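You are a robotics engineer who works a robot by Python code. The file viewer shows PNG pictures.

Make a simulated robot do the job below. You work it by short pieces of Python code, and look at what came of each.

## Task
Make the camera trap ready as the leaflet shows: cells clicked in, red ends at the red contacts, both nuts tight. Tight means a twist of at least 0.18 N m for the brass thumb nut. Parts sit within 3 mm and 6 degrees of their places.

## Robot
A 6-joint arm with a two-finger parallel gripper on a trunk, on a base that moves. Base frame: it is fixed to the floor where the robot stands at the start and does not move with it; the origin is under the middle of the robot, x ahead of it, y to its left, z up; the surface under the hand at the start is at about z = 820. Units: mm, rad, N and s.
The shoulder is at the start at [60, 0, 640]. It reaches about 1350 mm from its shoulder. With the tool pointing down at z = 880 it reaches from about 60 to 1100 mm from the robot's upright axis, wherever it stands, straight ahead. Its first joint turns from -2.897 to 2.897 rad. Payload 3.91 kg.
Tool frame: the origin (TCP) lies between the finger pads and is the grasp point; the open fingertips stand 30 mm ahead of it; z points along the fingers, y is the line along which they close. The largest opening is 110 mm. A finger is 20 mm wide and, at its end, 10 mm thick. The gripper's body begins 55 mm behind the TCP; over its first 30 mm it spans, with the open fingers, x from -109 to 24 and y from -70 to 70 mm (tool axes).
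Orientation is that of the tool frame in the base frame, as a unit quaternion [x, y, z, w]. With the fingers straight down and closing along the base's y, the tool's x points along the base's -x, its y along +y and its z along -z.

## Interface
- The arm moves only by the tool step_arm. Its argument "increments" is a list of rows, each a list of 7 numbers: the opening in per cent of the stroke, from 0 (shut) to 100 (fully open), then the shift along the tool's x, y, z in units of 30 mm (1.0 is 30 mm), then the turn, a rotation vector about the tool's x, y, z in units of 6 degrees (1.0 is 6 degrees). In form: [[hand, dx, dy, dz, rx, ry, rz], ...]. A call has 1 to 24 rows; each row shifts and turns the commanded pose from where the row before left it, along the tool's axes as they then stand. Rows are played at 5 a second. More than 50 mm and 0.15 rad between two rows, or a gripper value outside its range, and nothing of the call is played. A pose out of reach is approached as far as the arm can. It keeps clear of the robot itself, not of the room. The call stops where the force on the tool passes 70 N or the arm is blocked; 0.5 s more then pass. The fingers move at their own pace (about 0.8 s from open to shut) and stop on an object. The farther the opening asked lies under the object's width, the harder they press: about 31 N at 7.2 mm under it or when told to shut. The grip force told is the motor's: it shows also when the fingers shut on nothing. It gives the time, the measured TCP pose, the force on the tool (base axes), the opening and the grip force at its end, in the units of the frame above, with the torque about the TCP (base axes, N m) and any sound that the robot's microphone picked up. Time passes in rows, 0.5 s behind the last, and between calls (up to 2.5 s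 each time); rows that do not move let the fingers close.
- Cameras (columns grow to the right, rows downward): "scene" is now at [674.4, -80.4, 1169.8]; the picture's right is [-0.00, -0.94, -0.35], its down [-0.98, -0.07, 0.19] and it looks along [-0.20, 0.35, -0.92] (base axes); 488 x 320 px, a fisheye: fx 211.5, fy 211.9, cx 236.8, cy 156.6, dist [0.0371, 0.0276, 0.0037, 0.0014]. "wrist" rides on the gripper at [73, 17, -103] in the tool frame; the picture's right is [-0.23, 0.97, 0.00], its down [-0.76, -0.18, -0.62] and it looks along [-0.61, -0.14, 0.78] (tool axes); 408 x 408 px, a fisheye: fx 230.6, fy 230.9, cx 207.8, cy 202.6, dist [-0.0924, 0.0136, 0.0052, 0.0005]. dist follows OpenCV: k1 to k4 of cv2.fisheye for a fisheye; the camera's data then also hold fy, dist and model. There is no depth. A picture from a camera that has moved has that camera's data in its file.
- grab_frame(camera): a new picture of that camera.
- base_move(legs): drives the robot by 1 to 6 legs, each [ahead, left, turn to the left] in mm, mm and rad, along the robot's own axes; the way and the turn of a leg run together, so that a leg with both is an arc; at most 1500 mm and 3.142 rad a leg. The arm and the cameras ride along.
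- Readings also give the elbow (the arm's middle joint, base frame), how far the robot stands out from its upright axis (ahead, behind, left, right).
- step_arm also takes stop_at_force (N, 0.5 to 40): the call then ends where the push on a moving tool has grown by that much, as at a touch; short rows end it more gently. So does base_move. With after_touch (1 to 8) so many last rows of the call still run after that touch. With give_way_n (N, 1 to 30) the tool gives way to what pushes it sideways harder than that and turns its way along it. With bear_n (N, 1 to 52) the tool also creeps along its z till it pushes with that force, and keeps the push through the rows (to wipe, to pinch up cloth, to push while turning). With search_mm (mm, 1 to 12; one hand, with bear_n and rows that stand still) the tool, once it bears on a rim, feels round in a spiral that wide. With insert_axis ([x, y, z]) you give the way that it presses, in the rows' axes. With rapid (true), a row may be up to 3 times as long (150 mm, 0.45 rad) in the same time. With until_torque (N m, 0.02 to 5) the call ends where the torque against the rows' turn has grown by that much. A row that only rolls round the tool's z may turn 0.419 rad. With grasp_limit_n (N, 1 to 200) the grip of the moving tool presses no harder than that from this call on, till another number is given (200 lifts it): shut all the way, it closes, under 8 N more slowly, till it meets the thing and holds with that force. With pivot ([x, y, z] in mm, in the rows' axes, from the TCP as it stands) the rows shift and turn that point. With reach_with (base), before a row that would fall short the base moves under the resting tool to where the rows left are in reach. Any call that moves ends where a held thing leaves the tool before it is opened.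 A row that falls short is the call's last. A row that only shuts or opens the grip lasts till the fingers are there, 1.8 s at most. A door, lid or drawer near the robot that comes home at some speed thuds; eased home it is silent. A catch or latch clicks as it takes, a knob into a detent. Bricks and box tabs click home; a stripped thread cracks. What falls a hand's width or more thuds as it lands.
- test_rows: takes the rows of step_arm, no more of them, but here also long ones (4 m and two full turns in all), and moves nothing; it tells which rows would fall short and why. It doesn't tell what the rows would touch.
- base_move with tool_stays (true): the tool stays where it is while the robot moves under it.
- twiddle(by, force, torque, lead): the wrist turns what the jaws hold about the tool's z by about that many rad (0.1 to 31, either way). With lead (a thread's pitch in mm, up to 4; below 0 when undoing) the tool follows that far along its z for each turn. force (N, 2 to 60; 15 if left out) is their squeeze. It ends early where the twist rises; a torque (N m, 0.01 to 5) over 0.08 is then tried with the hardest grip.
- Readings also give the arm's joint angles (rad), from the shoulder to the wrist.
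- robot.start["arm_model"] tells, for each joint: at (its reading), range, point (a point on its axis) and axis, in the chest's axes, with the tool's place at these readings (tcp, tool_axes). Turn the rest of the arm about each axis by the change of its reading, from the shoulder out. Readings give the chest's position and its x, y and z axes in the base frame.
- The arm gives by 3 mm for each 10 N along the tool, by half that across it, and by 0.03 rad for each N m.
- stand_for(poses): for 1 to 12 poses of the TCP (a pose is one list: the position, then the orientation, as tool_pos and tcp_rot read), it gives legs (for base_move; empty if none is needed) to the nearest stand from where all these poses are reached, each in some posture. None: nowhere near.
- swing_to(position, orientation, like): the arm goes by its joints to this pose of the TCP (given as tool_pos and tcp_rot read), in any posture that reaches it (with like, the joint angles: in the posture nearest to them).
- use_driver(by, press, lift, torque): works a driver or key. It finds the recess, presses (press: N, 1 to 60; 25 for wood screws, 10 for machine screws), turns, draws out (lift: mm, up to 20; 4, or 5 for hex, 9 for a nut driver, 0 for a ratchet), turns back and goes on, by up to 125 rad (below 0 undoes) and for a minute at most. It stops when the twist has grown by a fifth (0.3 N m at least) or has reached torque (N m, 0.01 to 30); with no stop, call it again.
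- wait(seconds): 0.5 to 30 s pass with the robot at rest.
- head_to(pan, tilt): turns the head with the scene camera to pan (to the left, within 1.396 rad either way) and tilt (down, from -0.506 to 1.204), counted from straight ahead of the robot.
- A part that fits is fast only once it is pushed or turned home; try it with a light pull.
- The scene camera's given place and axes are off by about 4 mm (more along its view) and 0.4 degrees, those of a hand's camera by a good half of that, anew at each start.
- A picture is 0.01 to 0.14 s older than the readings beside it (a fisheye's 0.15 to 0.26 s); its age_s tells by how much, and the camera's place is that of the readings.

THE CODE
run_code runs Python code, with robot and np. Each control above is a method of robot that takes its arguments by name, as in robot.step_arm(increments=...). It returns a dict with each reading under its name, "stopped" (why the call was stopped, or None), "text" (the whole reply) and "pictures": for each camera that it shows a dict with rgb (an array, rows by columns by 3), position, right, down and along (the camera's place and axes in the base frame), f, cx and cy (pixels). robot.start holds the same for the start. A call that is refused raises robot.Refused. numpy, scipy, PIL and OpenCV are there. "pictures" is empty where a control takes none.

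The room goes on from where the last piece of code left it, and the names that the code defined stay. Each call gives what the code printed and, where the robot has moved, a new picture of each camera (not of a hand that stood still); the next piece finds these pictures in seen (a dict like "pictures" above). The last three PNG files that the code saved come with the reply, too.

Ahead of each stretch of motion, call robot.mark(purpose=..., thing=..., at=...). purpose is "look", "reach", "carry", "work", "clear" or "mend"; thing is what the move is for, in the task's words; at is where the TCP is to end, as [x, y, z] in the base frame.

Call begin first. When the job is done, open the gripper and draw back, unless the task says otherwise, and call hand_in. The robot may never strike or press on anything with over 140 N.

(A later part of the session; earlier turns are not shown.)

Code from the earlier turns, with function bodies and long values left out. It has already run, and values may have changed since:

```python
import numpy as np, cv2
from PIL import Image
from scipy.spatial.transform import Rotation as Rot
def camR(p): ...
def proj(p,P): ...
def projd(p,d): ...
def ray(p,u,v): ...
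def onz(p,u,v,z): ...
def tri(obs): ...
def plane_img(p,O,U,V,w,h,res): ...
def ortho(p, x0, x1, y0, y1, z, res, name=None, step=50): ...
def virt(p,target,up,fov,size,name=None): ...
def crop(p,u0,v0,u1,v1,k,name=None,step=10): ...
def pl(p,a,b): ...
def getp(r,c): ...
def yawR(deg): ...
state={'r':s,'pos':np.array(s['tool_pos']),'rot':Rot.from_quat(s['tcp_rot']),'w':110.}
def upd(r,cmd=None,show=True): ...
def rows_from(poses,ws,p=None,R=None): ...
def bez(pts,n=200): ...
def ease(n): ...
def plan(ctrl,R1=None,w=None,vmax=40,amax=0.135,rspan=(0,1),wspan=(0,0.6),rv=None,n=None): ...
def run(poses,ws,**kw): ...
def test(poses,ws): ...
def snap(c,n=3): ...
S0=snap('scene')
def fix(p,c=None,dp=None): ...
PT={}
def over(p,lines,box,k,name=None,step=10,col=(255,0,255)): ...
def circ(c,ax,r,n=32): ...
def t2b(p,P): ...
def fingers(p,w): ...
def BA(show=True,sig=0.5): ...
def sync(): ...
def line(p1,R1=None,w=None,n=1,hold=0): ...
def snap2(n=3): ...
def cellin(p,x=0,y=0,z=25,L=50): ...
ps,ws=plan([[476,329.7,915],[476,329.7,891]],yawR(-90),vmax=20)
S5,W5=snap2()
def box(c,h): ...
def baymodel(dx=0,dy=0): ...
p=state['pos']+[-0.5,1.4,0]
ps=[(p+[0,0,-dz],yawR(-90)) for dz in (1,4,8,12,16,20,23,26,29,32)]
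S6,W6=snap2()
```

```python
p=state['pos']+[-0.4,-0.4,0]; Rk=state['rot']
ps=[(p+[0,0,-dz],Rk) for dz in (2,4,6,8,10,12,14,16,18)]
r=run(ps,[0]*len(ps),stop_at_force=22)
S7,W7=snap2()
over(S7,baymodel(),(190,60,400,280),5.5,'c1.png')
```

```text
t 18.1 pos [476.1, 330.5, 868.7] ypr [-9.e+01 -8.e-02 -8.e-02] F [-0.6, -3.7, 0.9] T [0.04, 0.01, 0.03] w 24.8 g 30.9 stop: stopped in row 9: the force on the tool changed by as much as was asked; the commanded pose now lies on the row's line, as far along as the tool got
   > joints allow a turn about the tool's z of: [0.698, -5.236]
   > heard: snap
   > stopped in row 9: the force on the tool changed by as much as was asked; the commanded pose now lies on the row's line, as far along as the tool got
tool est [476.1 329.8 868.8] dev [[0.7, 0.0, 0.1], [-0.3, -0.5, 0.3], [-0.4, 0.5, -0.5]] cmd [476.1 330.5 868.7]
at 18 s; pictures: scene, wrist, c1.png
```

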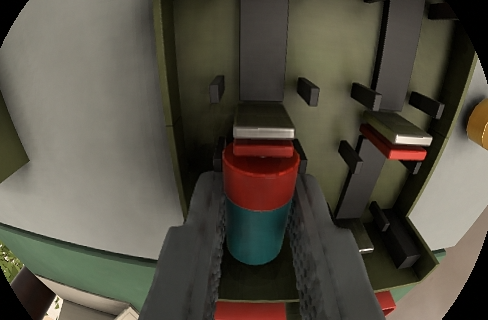

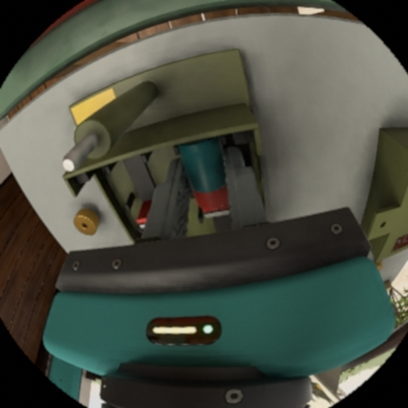

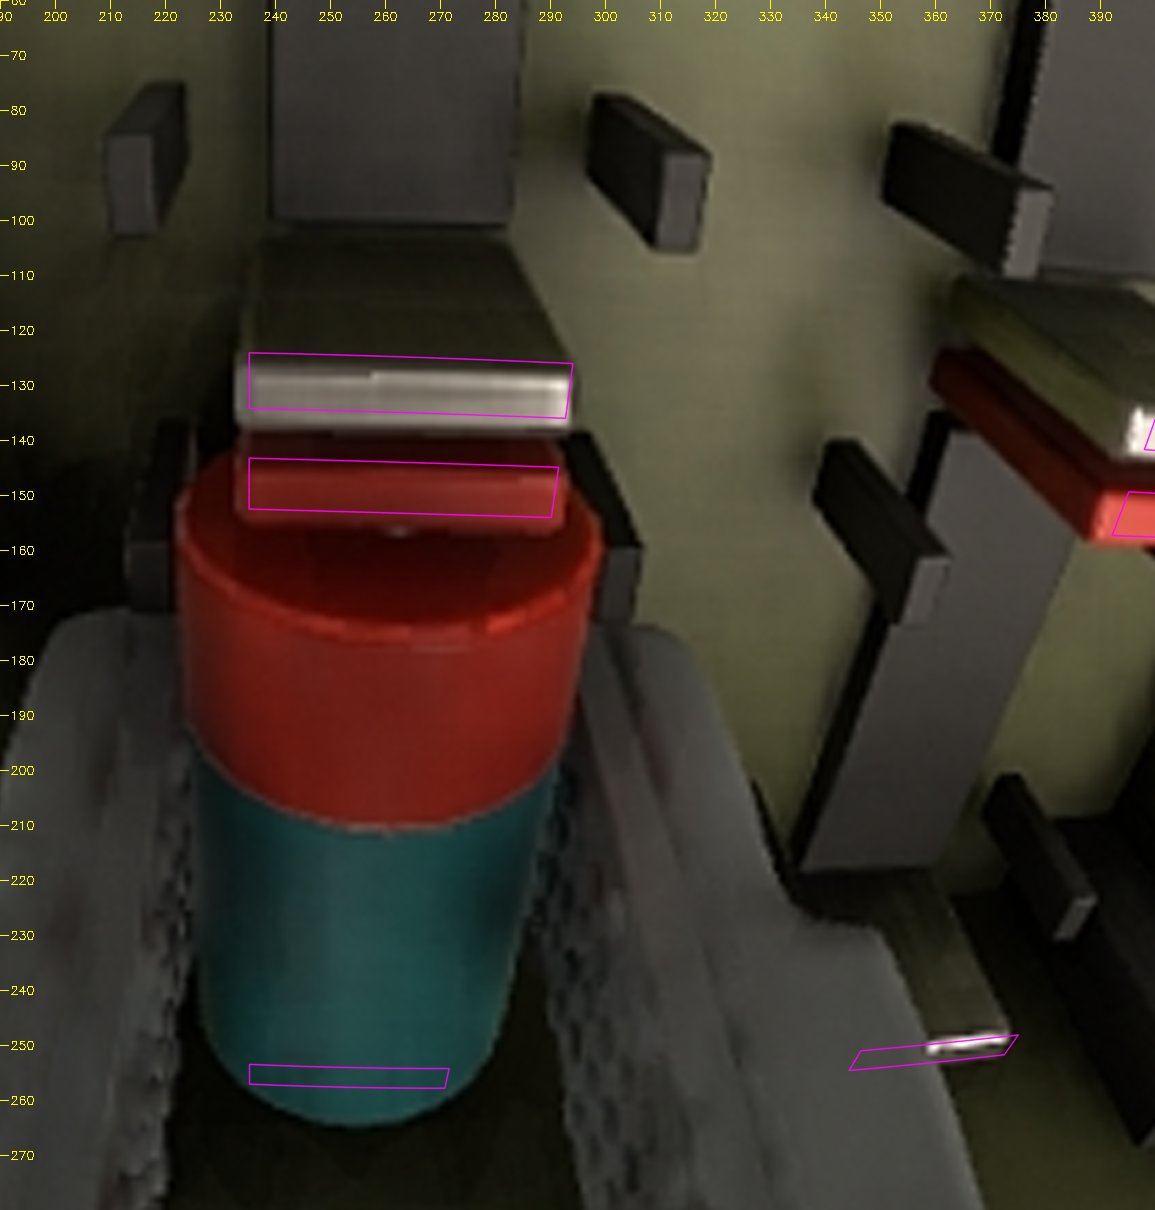

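```python
def cat(*parts):
    return sum([list(a) for a,b in parts],[]),sum([list(b) for a,b in parts],[])
def release(w):
    ps,ws=line(state['pos'],w=w); return run(ps,ws)
robot.mark(purpose='clear',thing='first cell',at=[476,330,930])
release(33)
robot.mark(purpose='reach',thing='second cell',at=[381.8,-45.2,862])
p=state['pos']
ps,ws=plan([p+[0,0,150],[420,290,1040],[375,60,1010],[381.8,-45.2,1000],[381.8,-45.2,950],[381.8,-45.2,861.5]],yawR(0),w=42,wspan=(0.2,1),rspan=(0.15,0.8),vmax=45)
print(len(ps),np.array([p for p,_ in ps]).round(0).tolist())
r=run(ps,ws)
S8,W8=snap2()
def rackcell(y,sg,x=381.5,z=837.5): return [circ([x+sg*23.5,y,z],[1,0,0],12.7),circ([x-sg*25,y,z],[1,0,0],12.7),circ([x+sg*25,y,z],[1,0,0],3.3)]
L_=rackcell(-45.2,-1)+rackcell(-97.2,-1)
over(S8,L_+fingers(S8,r['gripper_width']),(130,90,420,280),4.5,'c1.png')
over(W8,L_+fingers(W8,r['gripper_width']),(90,90,310,250),6,'c2.png')
```

```text
t 19.1 pos [476.0, 330.6, 868.3] ypr [-9.e+01 -8.e-02 -8.e-02] F [-0.4, 0.1, 1.1] T [0.01, 0.01, -0.01] w 32.5 g 0.1 stop: None
   > mean force: [0.06, -0.76, 0.19]
   > joints allow a turn about the tool's z of: [0.698, -5.236]
23 [[476.0, 330.0, 876.0], [476.0, 330.0, 888.0], [475.0, 329.0, 904.0], [472.0, 326.0, 924.0], [467.0, 319.0, 949.0], [458.0, 304.0, 973.0], [447.0, 281.0, 991.0], [437.0, 253.0, 1001.0], [427.0, 224.0, 1007.0], [418.0, 194.0, 1010.0], [411.0, 163.0, 1010.0], [404.0, 133.0, 1008.0], [398.0, 102.0, 1005.0], [393.0, 72.0, 999.0], [389.0, 42.0, 991.0], [385.0, 12.0, 980.0], [383.0, -14.0, 964.0], [382.0, -33.0, 941.0], [382.0, -42.0, 917.0], [382.0, -44.0, 896.0], [382.0, -45.0, 880.0], [382.0, -45.0, 868.0], [382.0, -45.0, 862.0]]
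t 24.9 pos [380.8, -43.6, 861.1] ypr [-0.11 -0.11  0.  ] F [0.7, 0.6, -0.5] T [0.01, -0.01, -0.01] w 41.6 g 0.1 stop: None
   > joints allow a turn about the tool's z of: [3.142, -2.793]
tool est [380.6 -44.5 860. ] dev [[-0.2, 0.9, -1.1], [0.2, -0.4, 0.5], [0.0, -0.5, 0.6]] cmd [381.8 -45.2 861.5]
at 25 s; pictures: scene, wrist, c1.png, c2.png
```

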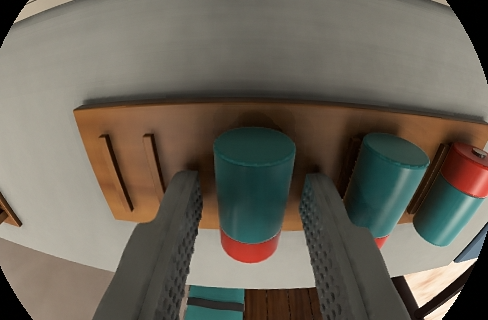

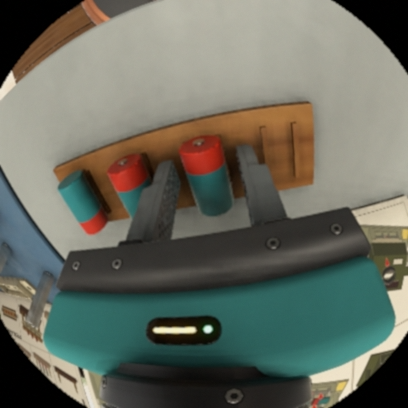

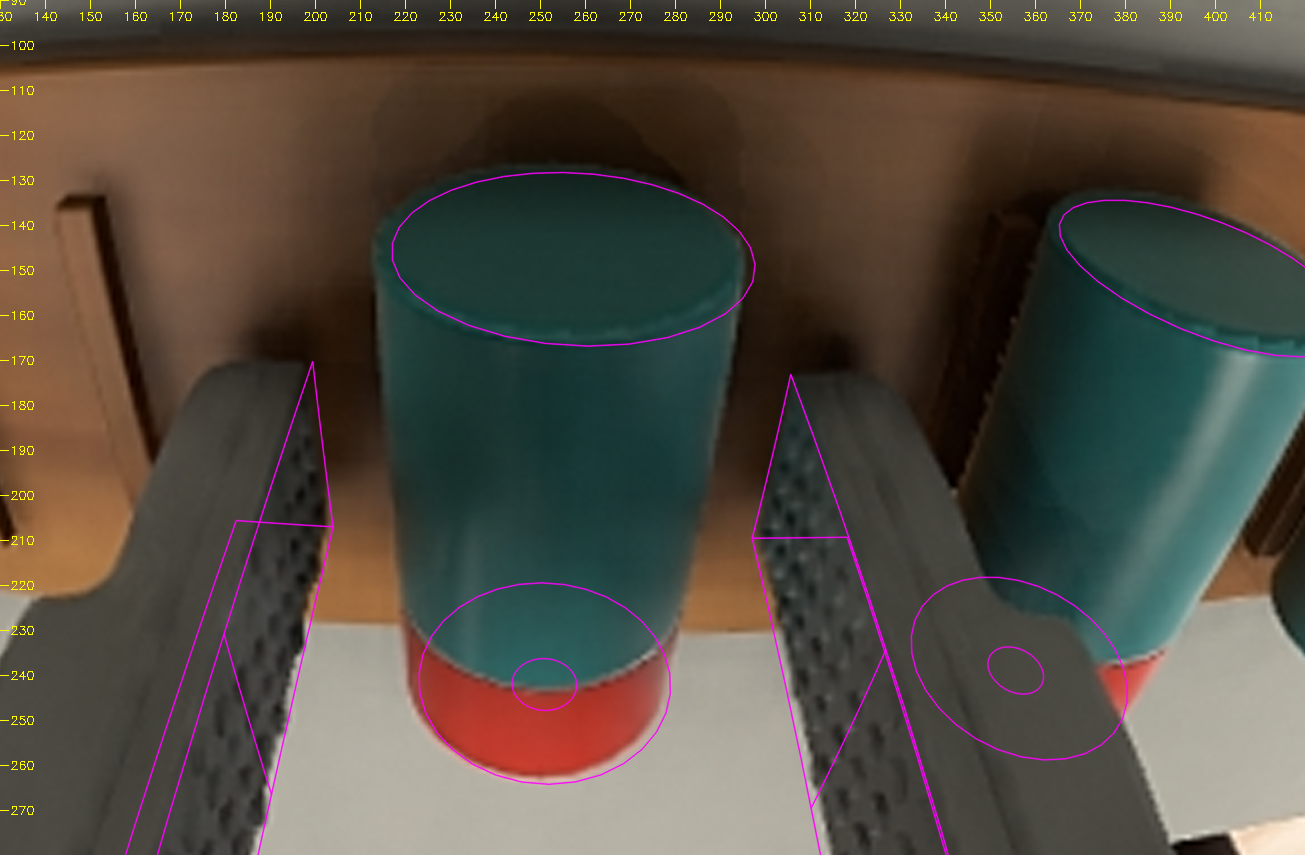

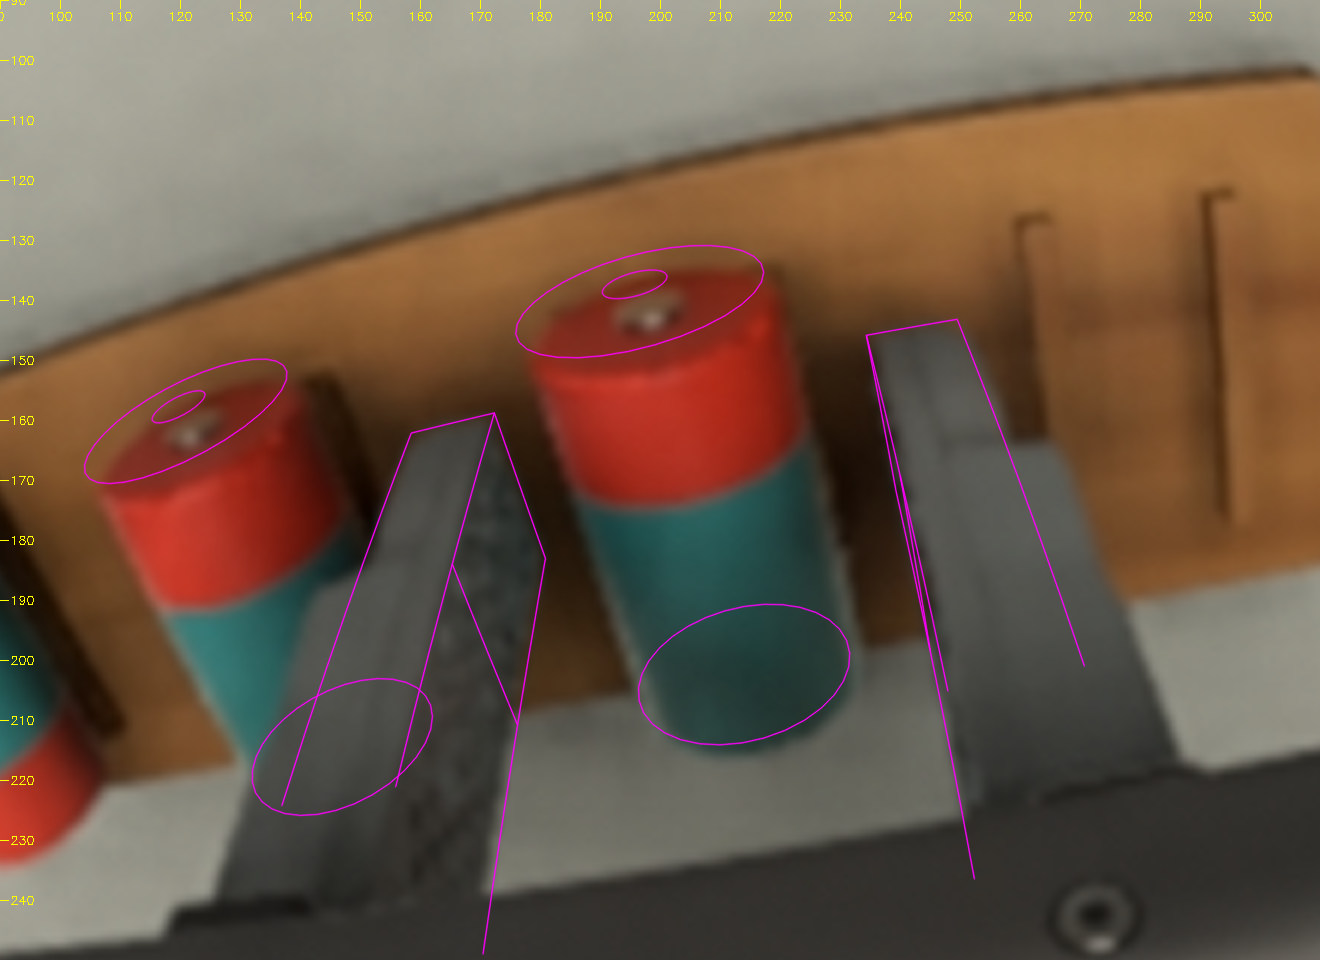

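```python
robot.mark(purpose='reach',thing='second cell',at=[381,-45,861])
r=release(0)
S9,W9=snap2()
def cellin(p,x=0,y=0,z=23,sg=-1,L=48.3,r=12.8): return [t2b(p,circ([x+sg*(L/2-1.5),y,z],[1,0,0],r)),t2b(p,circ([x-sg*L/2,y,z],[1,0,0],r)),t2b(p,circ([x+sg*L/2,y,z],[1,0,0],3.3))]
a=over(S9,fingers(S9,r['gripper_width'])+cellin(S9,-2.1,0,22.5,1),(170,110,350,280),5)
b=over(W9,fingers(W9,r['gripper_width'])+cellin(W9,-2.1,0,22.5,1),(150,120,270,241.5),7)
Image.fromarray(np.hstack([a[:850],b[:850]])).save('c1.png')
```

```text
t 25.4 pos [380.7, -43.4, 861.0] ypr [-0.11 -0.11  0.  ] F [0.1, 0.2, -0.1] T [0.16, -0.04, 0.02] w 25.3 g 30.5 stop: None
   > mean force: [0.04, 0.25, -0.07]
   > joints allow a turn about the tool's z of: [3.142, -2.793]
tool est [380.5 -44.3 860. ] dev [[-0.2, 0.9, -1.0], [0.2, -0.4, 0.5], [0.0, -0.5, 0.5]] cmd [381.8 -45.2 861.5]
at 25 s; pictures: scene, wrist, c1.png
```

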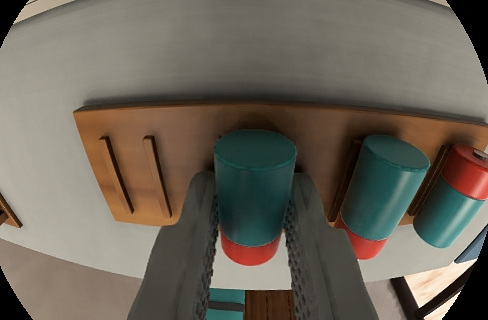

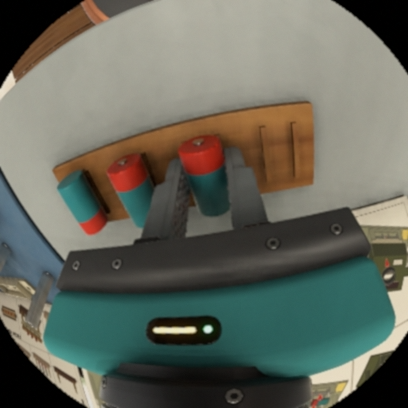

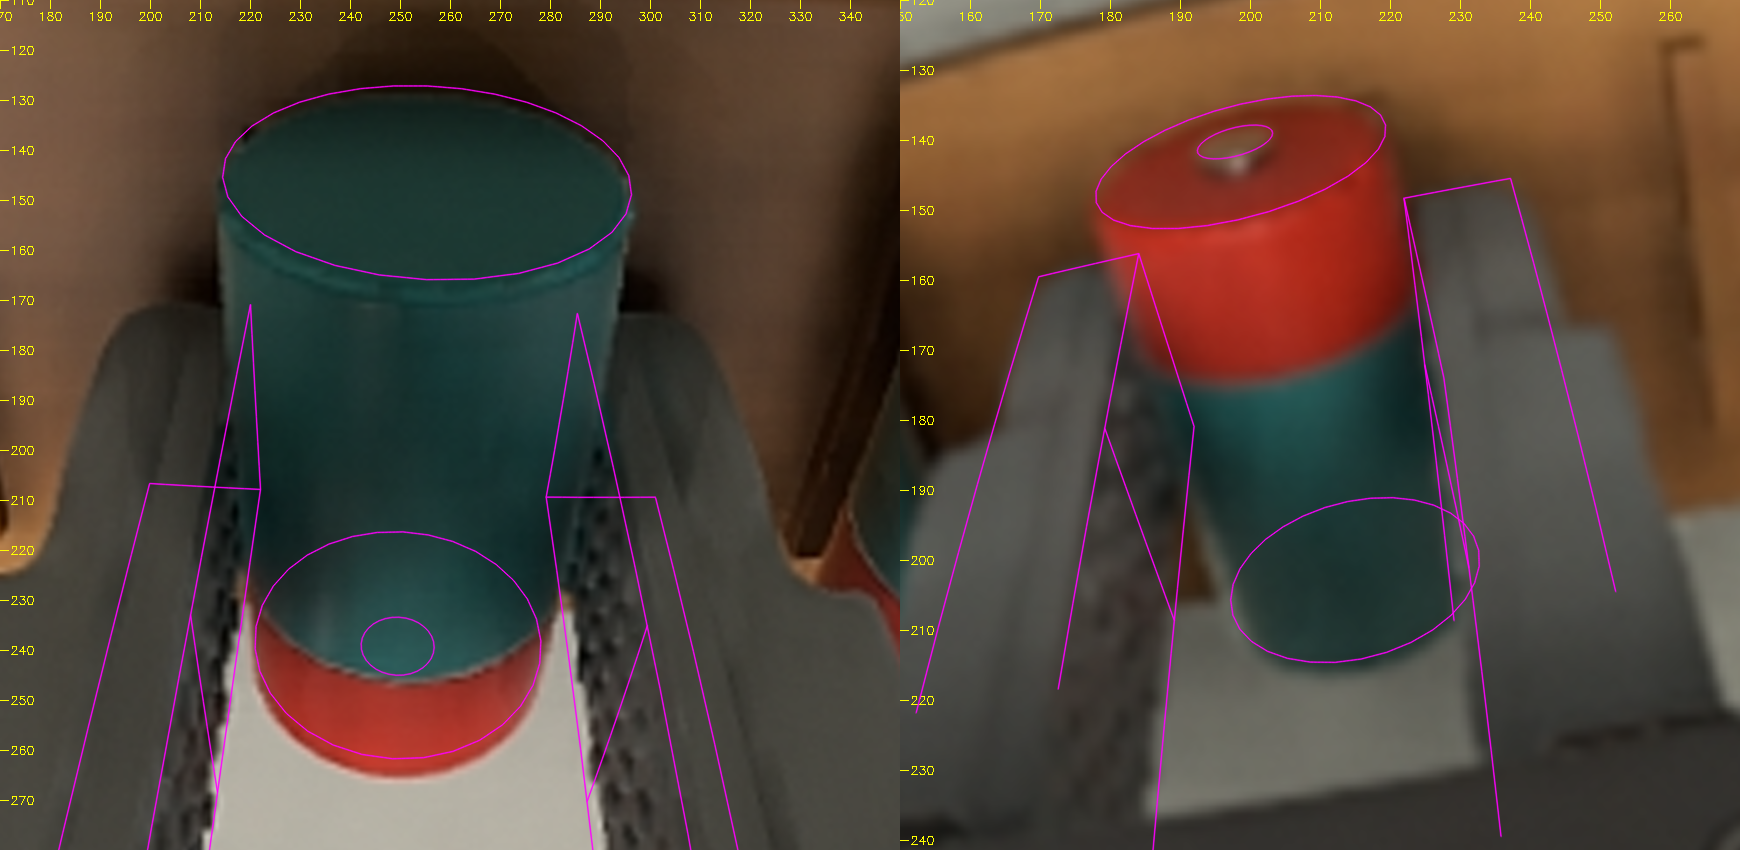

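```python
def hold(pw,n=2): 
    ps,ws=pw; return ps+[ps[-1]]*n, ws+[ws[-1]]*n
robot.mark(purpose='carry',thing='second cell',at=[475,268,890])
p=state['pos']; T=np.array([475,268,890.])
ps,ws=hold(plan([p+[0,0,150],[365,120,1020],[420,260,1040],T+[0,0,120],T+[0,0,60],T],yawR(90),rspan=(0.12,0.78),vmax=45),1)
print(len(ps),np.array([p for p,_ in ps]).round(0).tolist())
r=run(ps,ws)
S10,W10=snap2()
over(S10,baymodel()+cellin(S10,-2,0,20.4,1),(120,40,380,280),5,'c1.png')
over(W10,baymodel()+cellin(W10,-2,0,20.4,1),(140,90,310,240),8,'c2.png')
```

```text
24 [[382.0, -45.0, 868.0], [382.0, -44.0, 878.0], [382.0, -42.0, 892.0], [381.0, -37.0, 910.0], [381.0, -26.0, 930.0], [381.0, -10.0, 950.0], [381.0, 12.0, 968.0], [383.0, 35.0, 982.0], [386.0, 60.0, 992.0], [390.0, 86.0, 1001.0], [395.0, 113.0, 1007.0], [402.0, 139.0, 1011.0], [410.0, 165.0, 1013.0], [419.0, 191.0, 1013.0], [431.0, 216.0, 1009.0], [444.0, 238.0, 999.0], [458.0, 255.0, 983.0], [468.0, 264.0, 960.0], [473.0, 267.0, 939.0], [474.0, 268.0, 921.0], [475.0, 268.0, 906.0], [475.0, 268.0, 896.0], [475.0, 268.0, 890.0], [475.0, 268.0, 890.0]]
t 30.4 pos [472.9, 270.1, 906.5] ypr [ 9.0e+01 -8.0e-02 -1.7e+00] F [2.2, 7.3, 40.1] T [-0.11, -0.72, 0.06] w 25.3 g 30.9 stop: None
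   > joints allow a turn about the tool's z of: [4.014, -1.92]
tool est [472.5 270.  906.4] dev [[-0.1, -0.4, -0.1], [-0.7, -0.2, 0.4], [0.8, 0.6, -0.3]] cmd [475. 268. 890.]
at 31 s; pictures: scene, wrist, c1.png, c2.png
```

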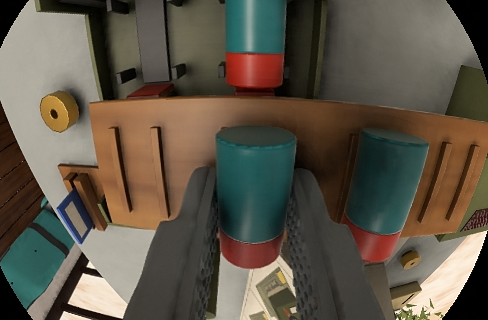

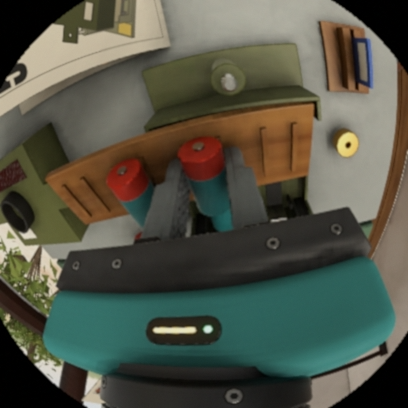

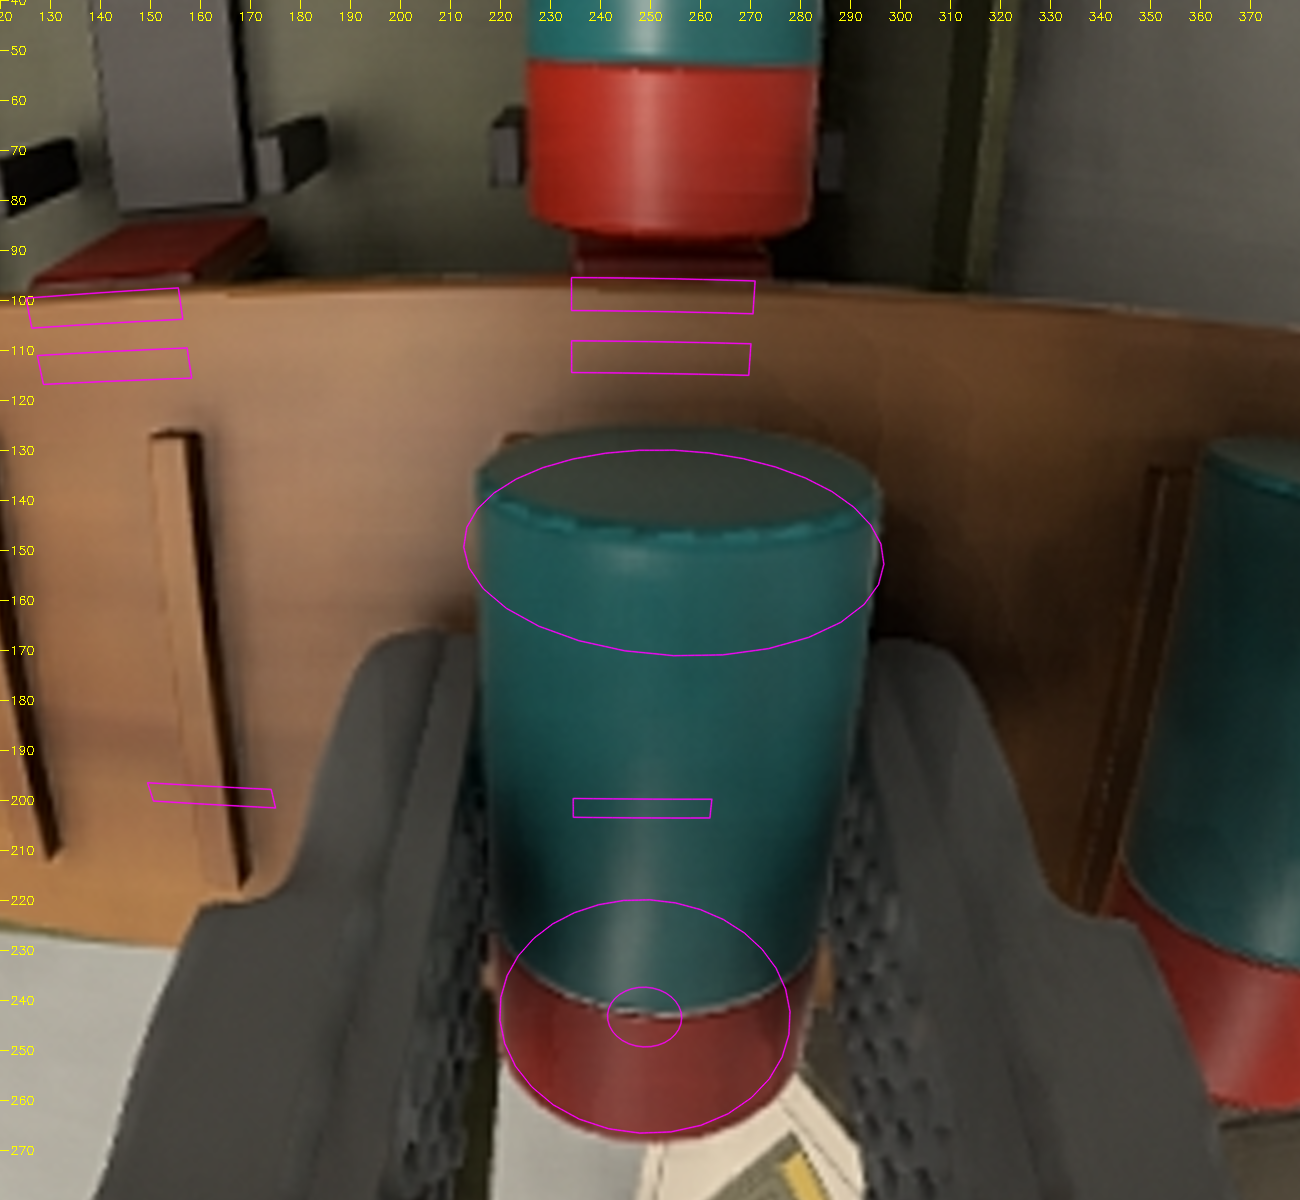

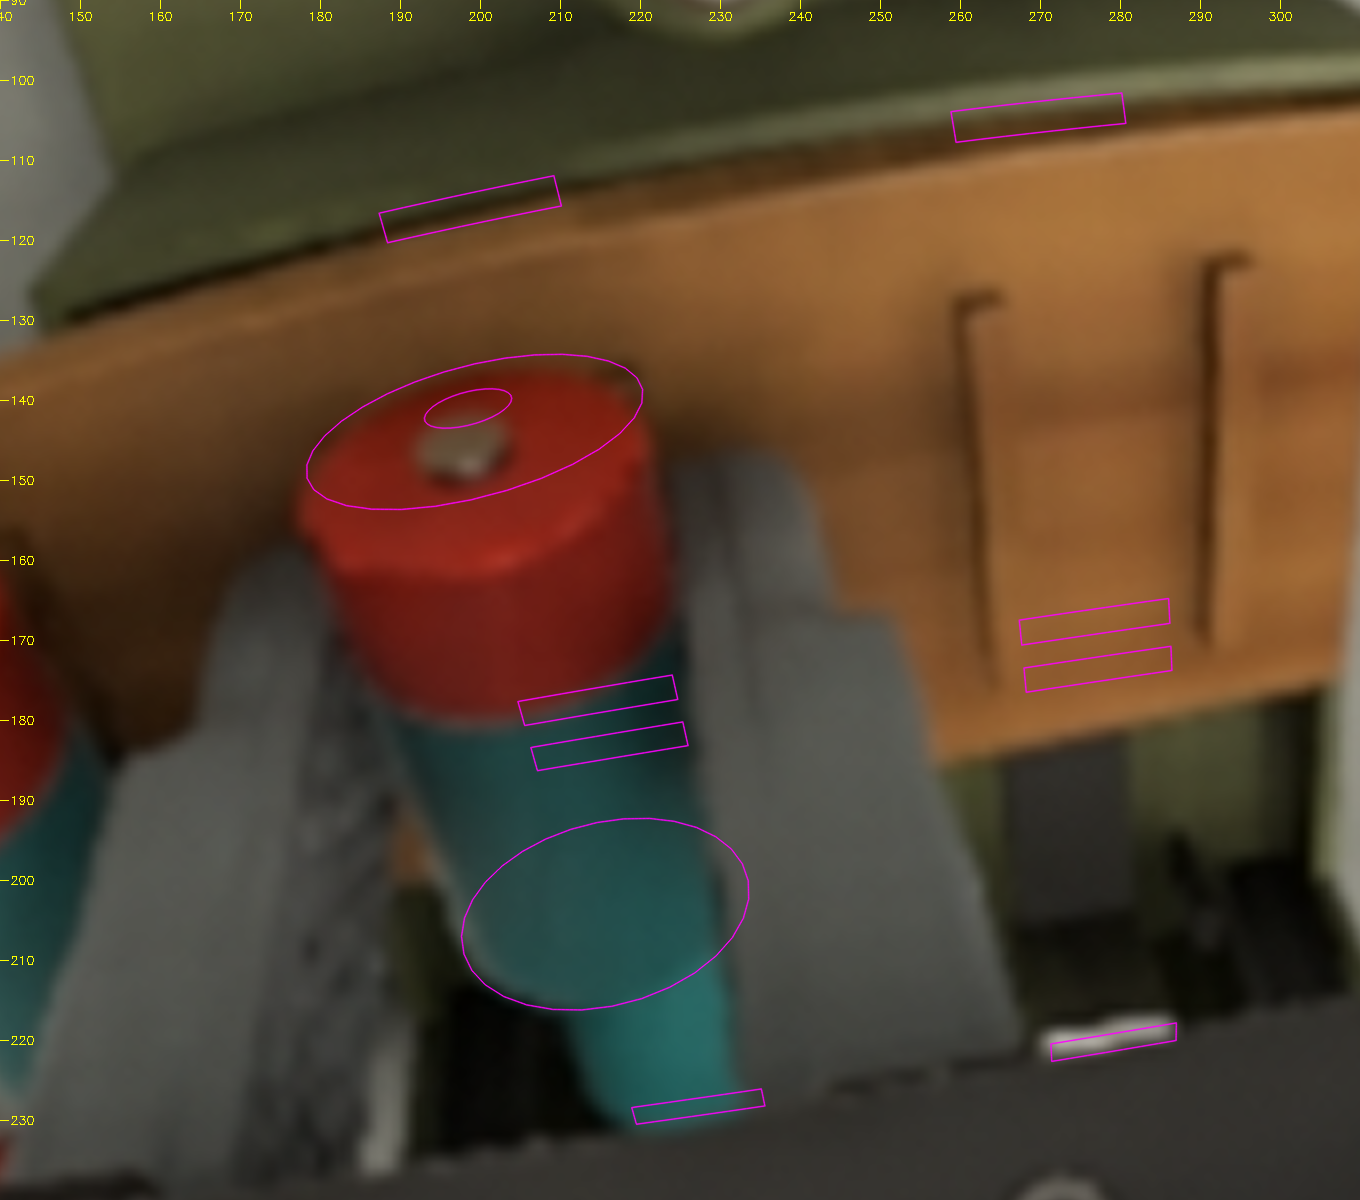

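```python
print(state['r']['text'])
crop(S10,0,0,488,320,3,'c1.png',20); crop(W10,0,0,408,300,3.6,'c2.png',20)
for n,P in [('leaf corner',[459,175,821]),('nut1',PT['nut1']),('stud1',PT['stud1tip']),('hold--',PT['hold--']),('plate--',PT['plate--'])]: print(n,proj(fix(W10),P).round(1))
```

```text
t: 30.4
tool_pos: [472.9, 270.1, 906.5]
tcp_rot: [-0.707, 0.707, -0.01, 0.011]
wrist_force: [2.2, 7.3, 40.1]
wrist_torque: [-0.11, -0.72, 0.06]
gripper_width: 25.3
grip_force: 30.9
joint angles: [-0.585, -0.159, 0.0, 2.035, -0.016, 1.239, -0.981]
elbow: [19.2, -28.8, 1233.6]
joints allow a turn about the tool's z of: [4.014, -1.92]
robot x, y, heading: [2.0, 0.7, -0.001]
stands out: [532.0, 305.0, 380.0, 305.0]
chest position: [59.7, 0.2, 639.7]
chest axes: [[1.0, 0.0003, -0.0003], [-0.0003, 1.0, -0.0003], [0.0003, 0.0003, 1.0]]
head pan, tilt: [0.051, 0.543]
leaf corner [200.3  30.5]
nut1 [348.4 144.9]
stud1 [231.2  85.4]
hold-- [363.   29.5]
plate-- [295.3  44.9]
at 31 s; pictures: c1.png, c2.png
```

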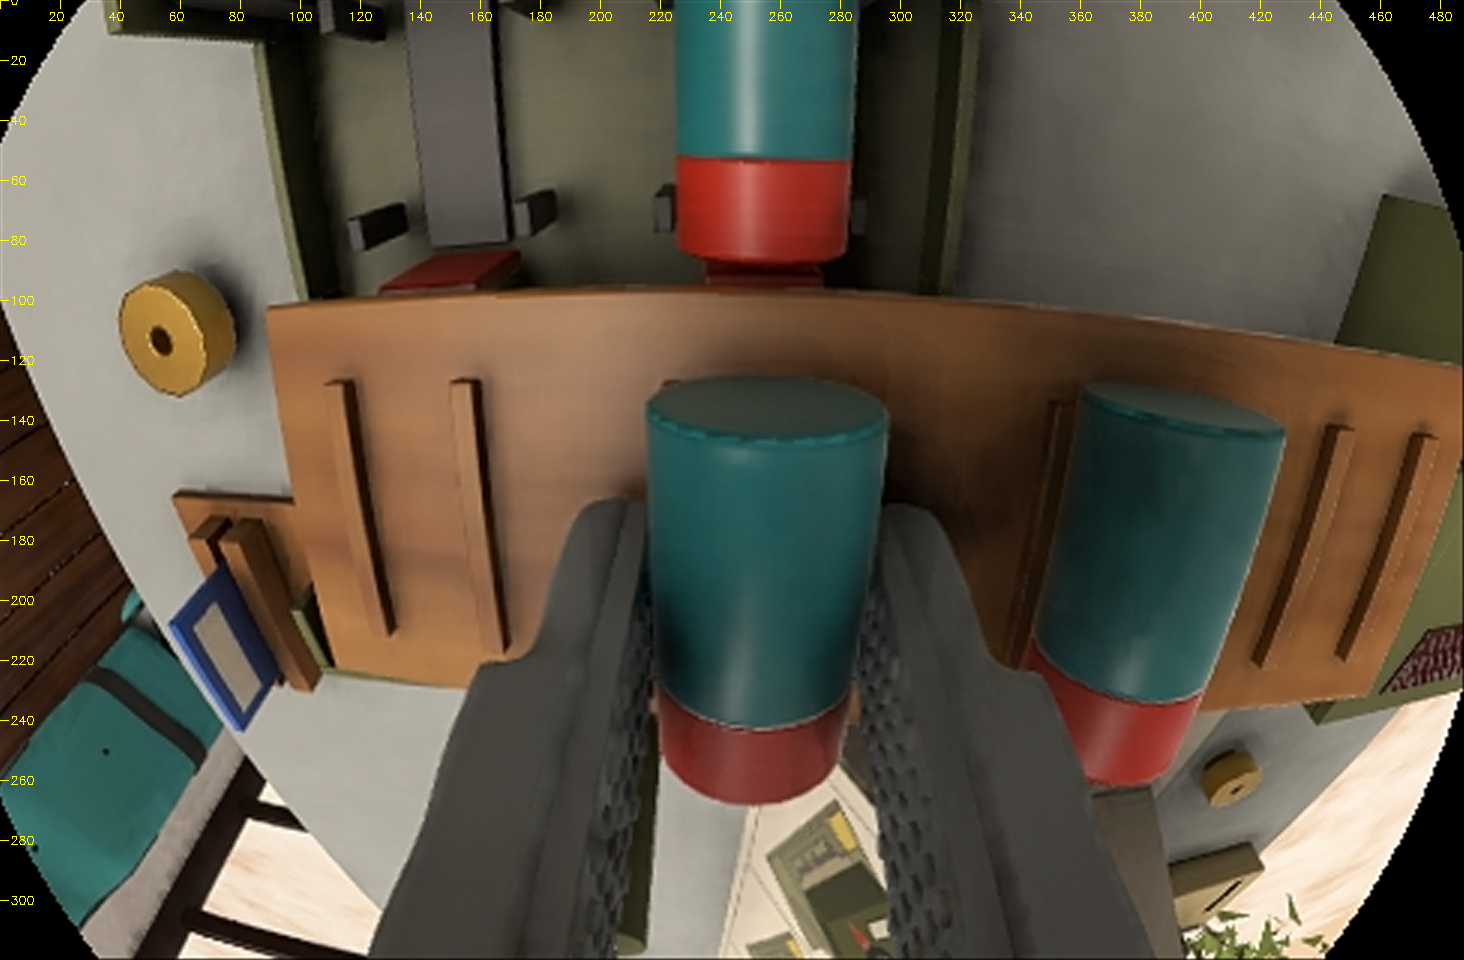

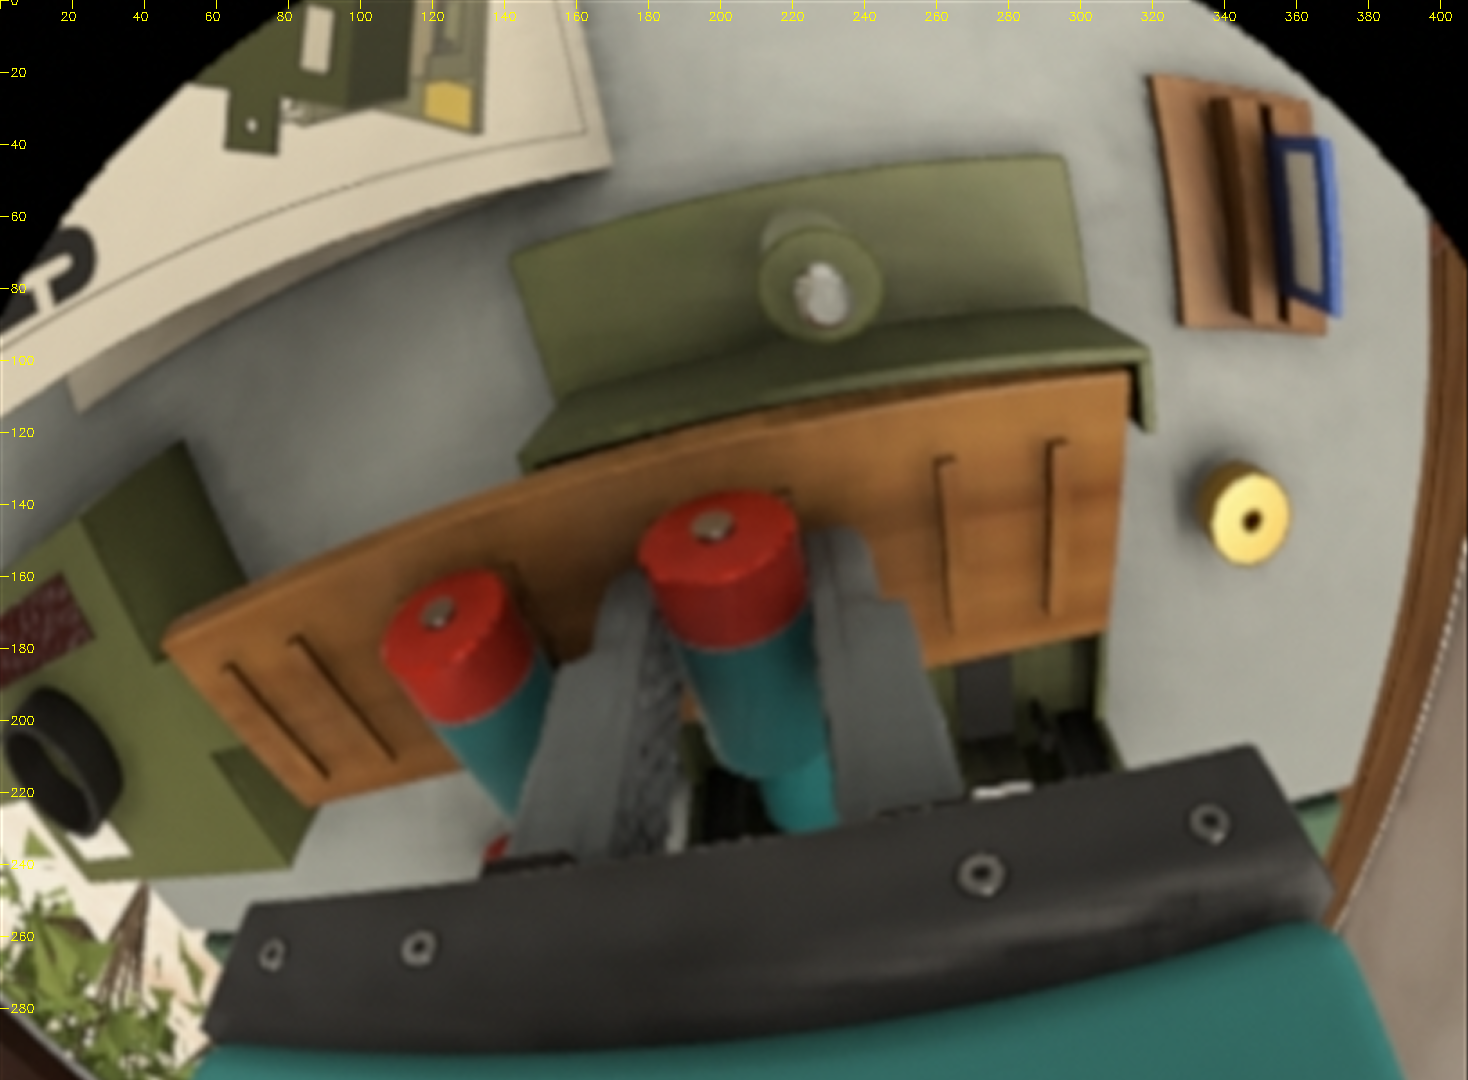

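```python
fs,fw=fix(S10),fix(W10); Rt=Rot.from_quat(S10['tq'])
for n,a,b in [('c -x+y',(89.5,102.3),(307.5,176)),('c -x-y',(111,222),(313.5,103)),('c +x-y',(457,232),(45,178)),('r1 +y',(113,128),(291.5,171)),('r1 -y',(129,211),(294,123)),('r8 -y',(449,219.5),(63.5,185)),('r8 +y',(475,145),(90,216))]:
    X,e=tri([(fs,*a),(fw,*b)]); print(n,X.round(1),'tool',Rt.inv().apply(X-S10['tp']).round(1),e)
print('red spot',onz(fw,137,237,835).round(0))
print('leaf corner',onz(fw,169.5,46,821).round(0),'edge',onz(fw,158,0,821).round(0),'foot back corner',onz(fw,22,114.5,822).round(0), 'was',onz(fix(S0),177.5,127,822).round(0),onz(fix(S0),412.5,133.5,822).round(0))
print('cover corner',onz(fw,51,122,820).round(0),'was',onz(fix(S0),167,134,820).round(0))
crop(W10,100,200,200,270,10,'c1.png')
```

```text
c -x+y [396.7 305.  857.6] tool [-35.   77.3  46.5] [array([-0.5, -0.1]), array([-0.2, -0.1])]
c -x-y [394.5 238.4 871.1] tool [31.7 79.  32.9] [array([ 0.8, -0. ]), array([0.7, 0.3])]
c +x-y [605.2 240.9 888.4] tool [  29.2 -132.    21.9] [array([-1.2, -0.3]), array([-0.5,  0.8])]
r1 +y [412.3 293.8 864.3] tool [-23.8  61.4  40.3] [array([0.9, 0.1]), array([0.4, 0.2])]
r1 -y [411.2 250.9 872.6] tool [19.2 62.3 31.9] [array([-0.2, -0. ]), array([-0.2, -0. ])]
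r8 -y [588.3 253.1 887. ] tool [  16.9 -115.1   22.7] [array([-0.6, -0.2]), array([-0.2,  0.3])]
r8 +y [589.6 295.6 877. ] tool [ -25.5 -116.2   32.9] [array([-0.1, -0. ]), array([-0.,  0.])]
red spot [585. 369. 835.]
leaf corner [486. 182. 821.] edge [485. 134. 821.] foot back corner [675. 173. 822.] was [650. 174. 822.] [ 656. -243.  822.]
cover corner [633. 204. 820.] was [635. 203. 820.]
at 31 s; pictures: c1.png
```

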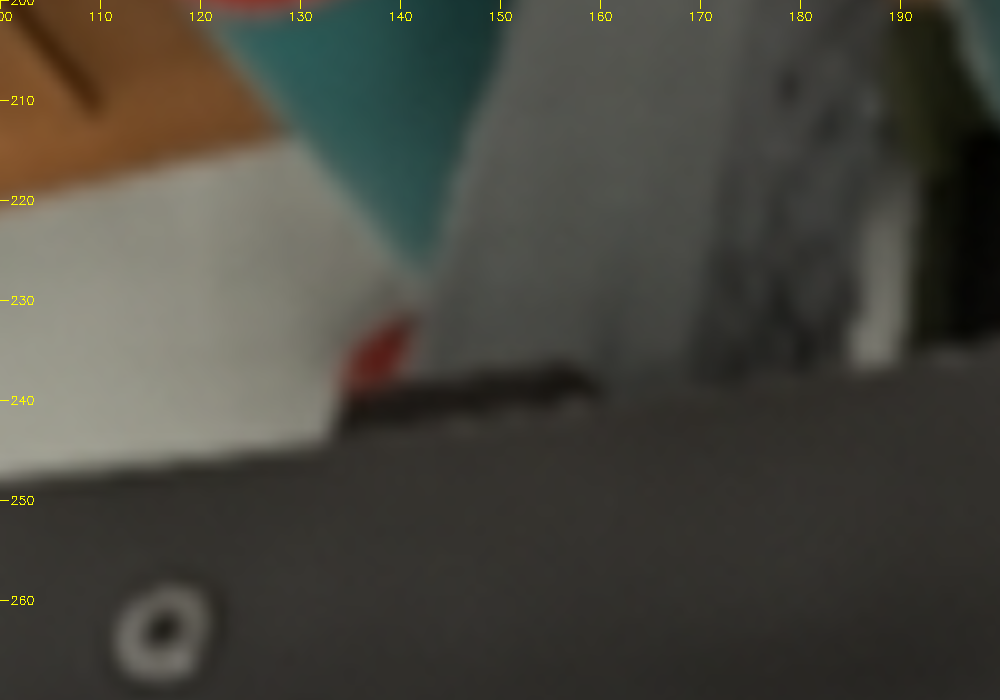

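```python
robot.mark(purpose='mend',thing='cell rack',at=[473,270,940])
Rlev=Rot.from_euler('x',11,degrees=True)*yawR(90)
ps,ws=hold(plan([[473.5,269.5,915],[473,270,940]],Rlev,rspan=(0.4,1),vmax=7,amax=0.05),1)
print(len(ps))
r=run(ps,ws)
S11,W11=snap2()
crop(S11,0,0,488,320,3,'c1.png',20); crop(W11,0,0,408,300,3.6,'c2.png',20)
```

```text
11
t 33.6 pos [470.4, 270.7, 941.0] ypr [ 90.02 -11.03  -0.16] F [-0.1, -0.3, -2.5] T [-0.01, 0.07, -0.01] w 25.3 g 30.8 stop: None
   > joints allow a turn about the tool's z of: [4.014, -1.745]
tool est [470.9 270.4 940.4] dev [[-0.4, 0.5, -0.5], [-0.2, -0.4, 0.9], [0.6, -0.1, -0.4]] cmd [473. 270. 940.]
at 34 s; pictures: scene, wrist, c1.png, c2.png
```

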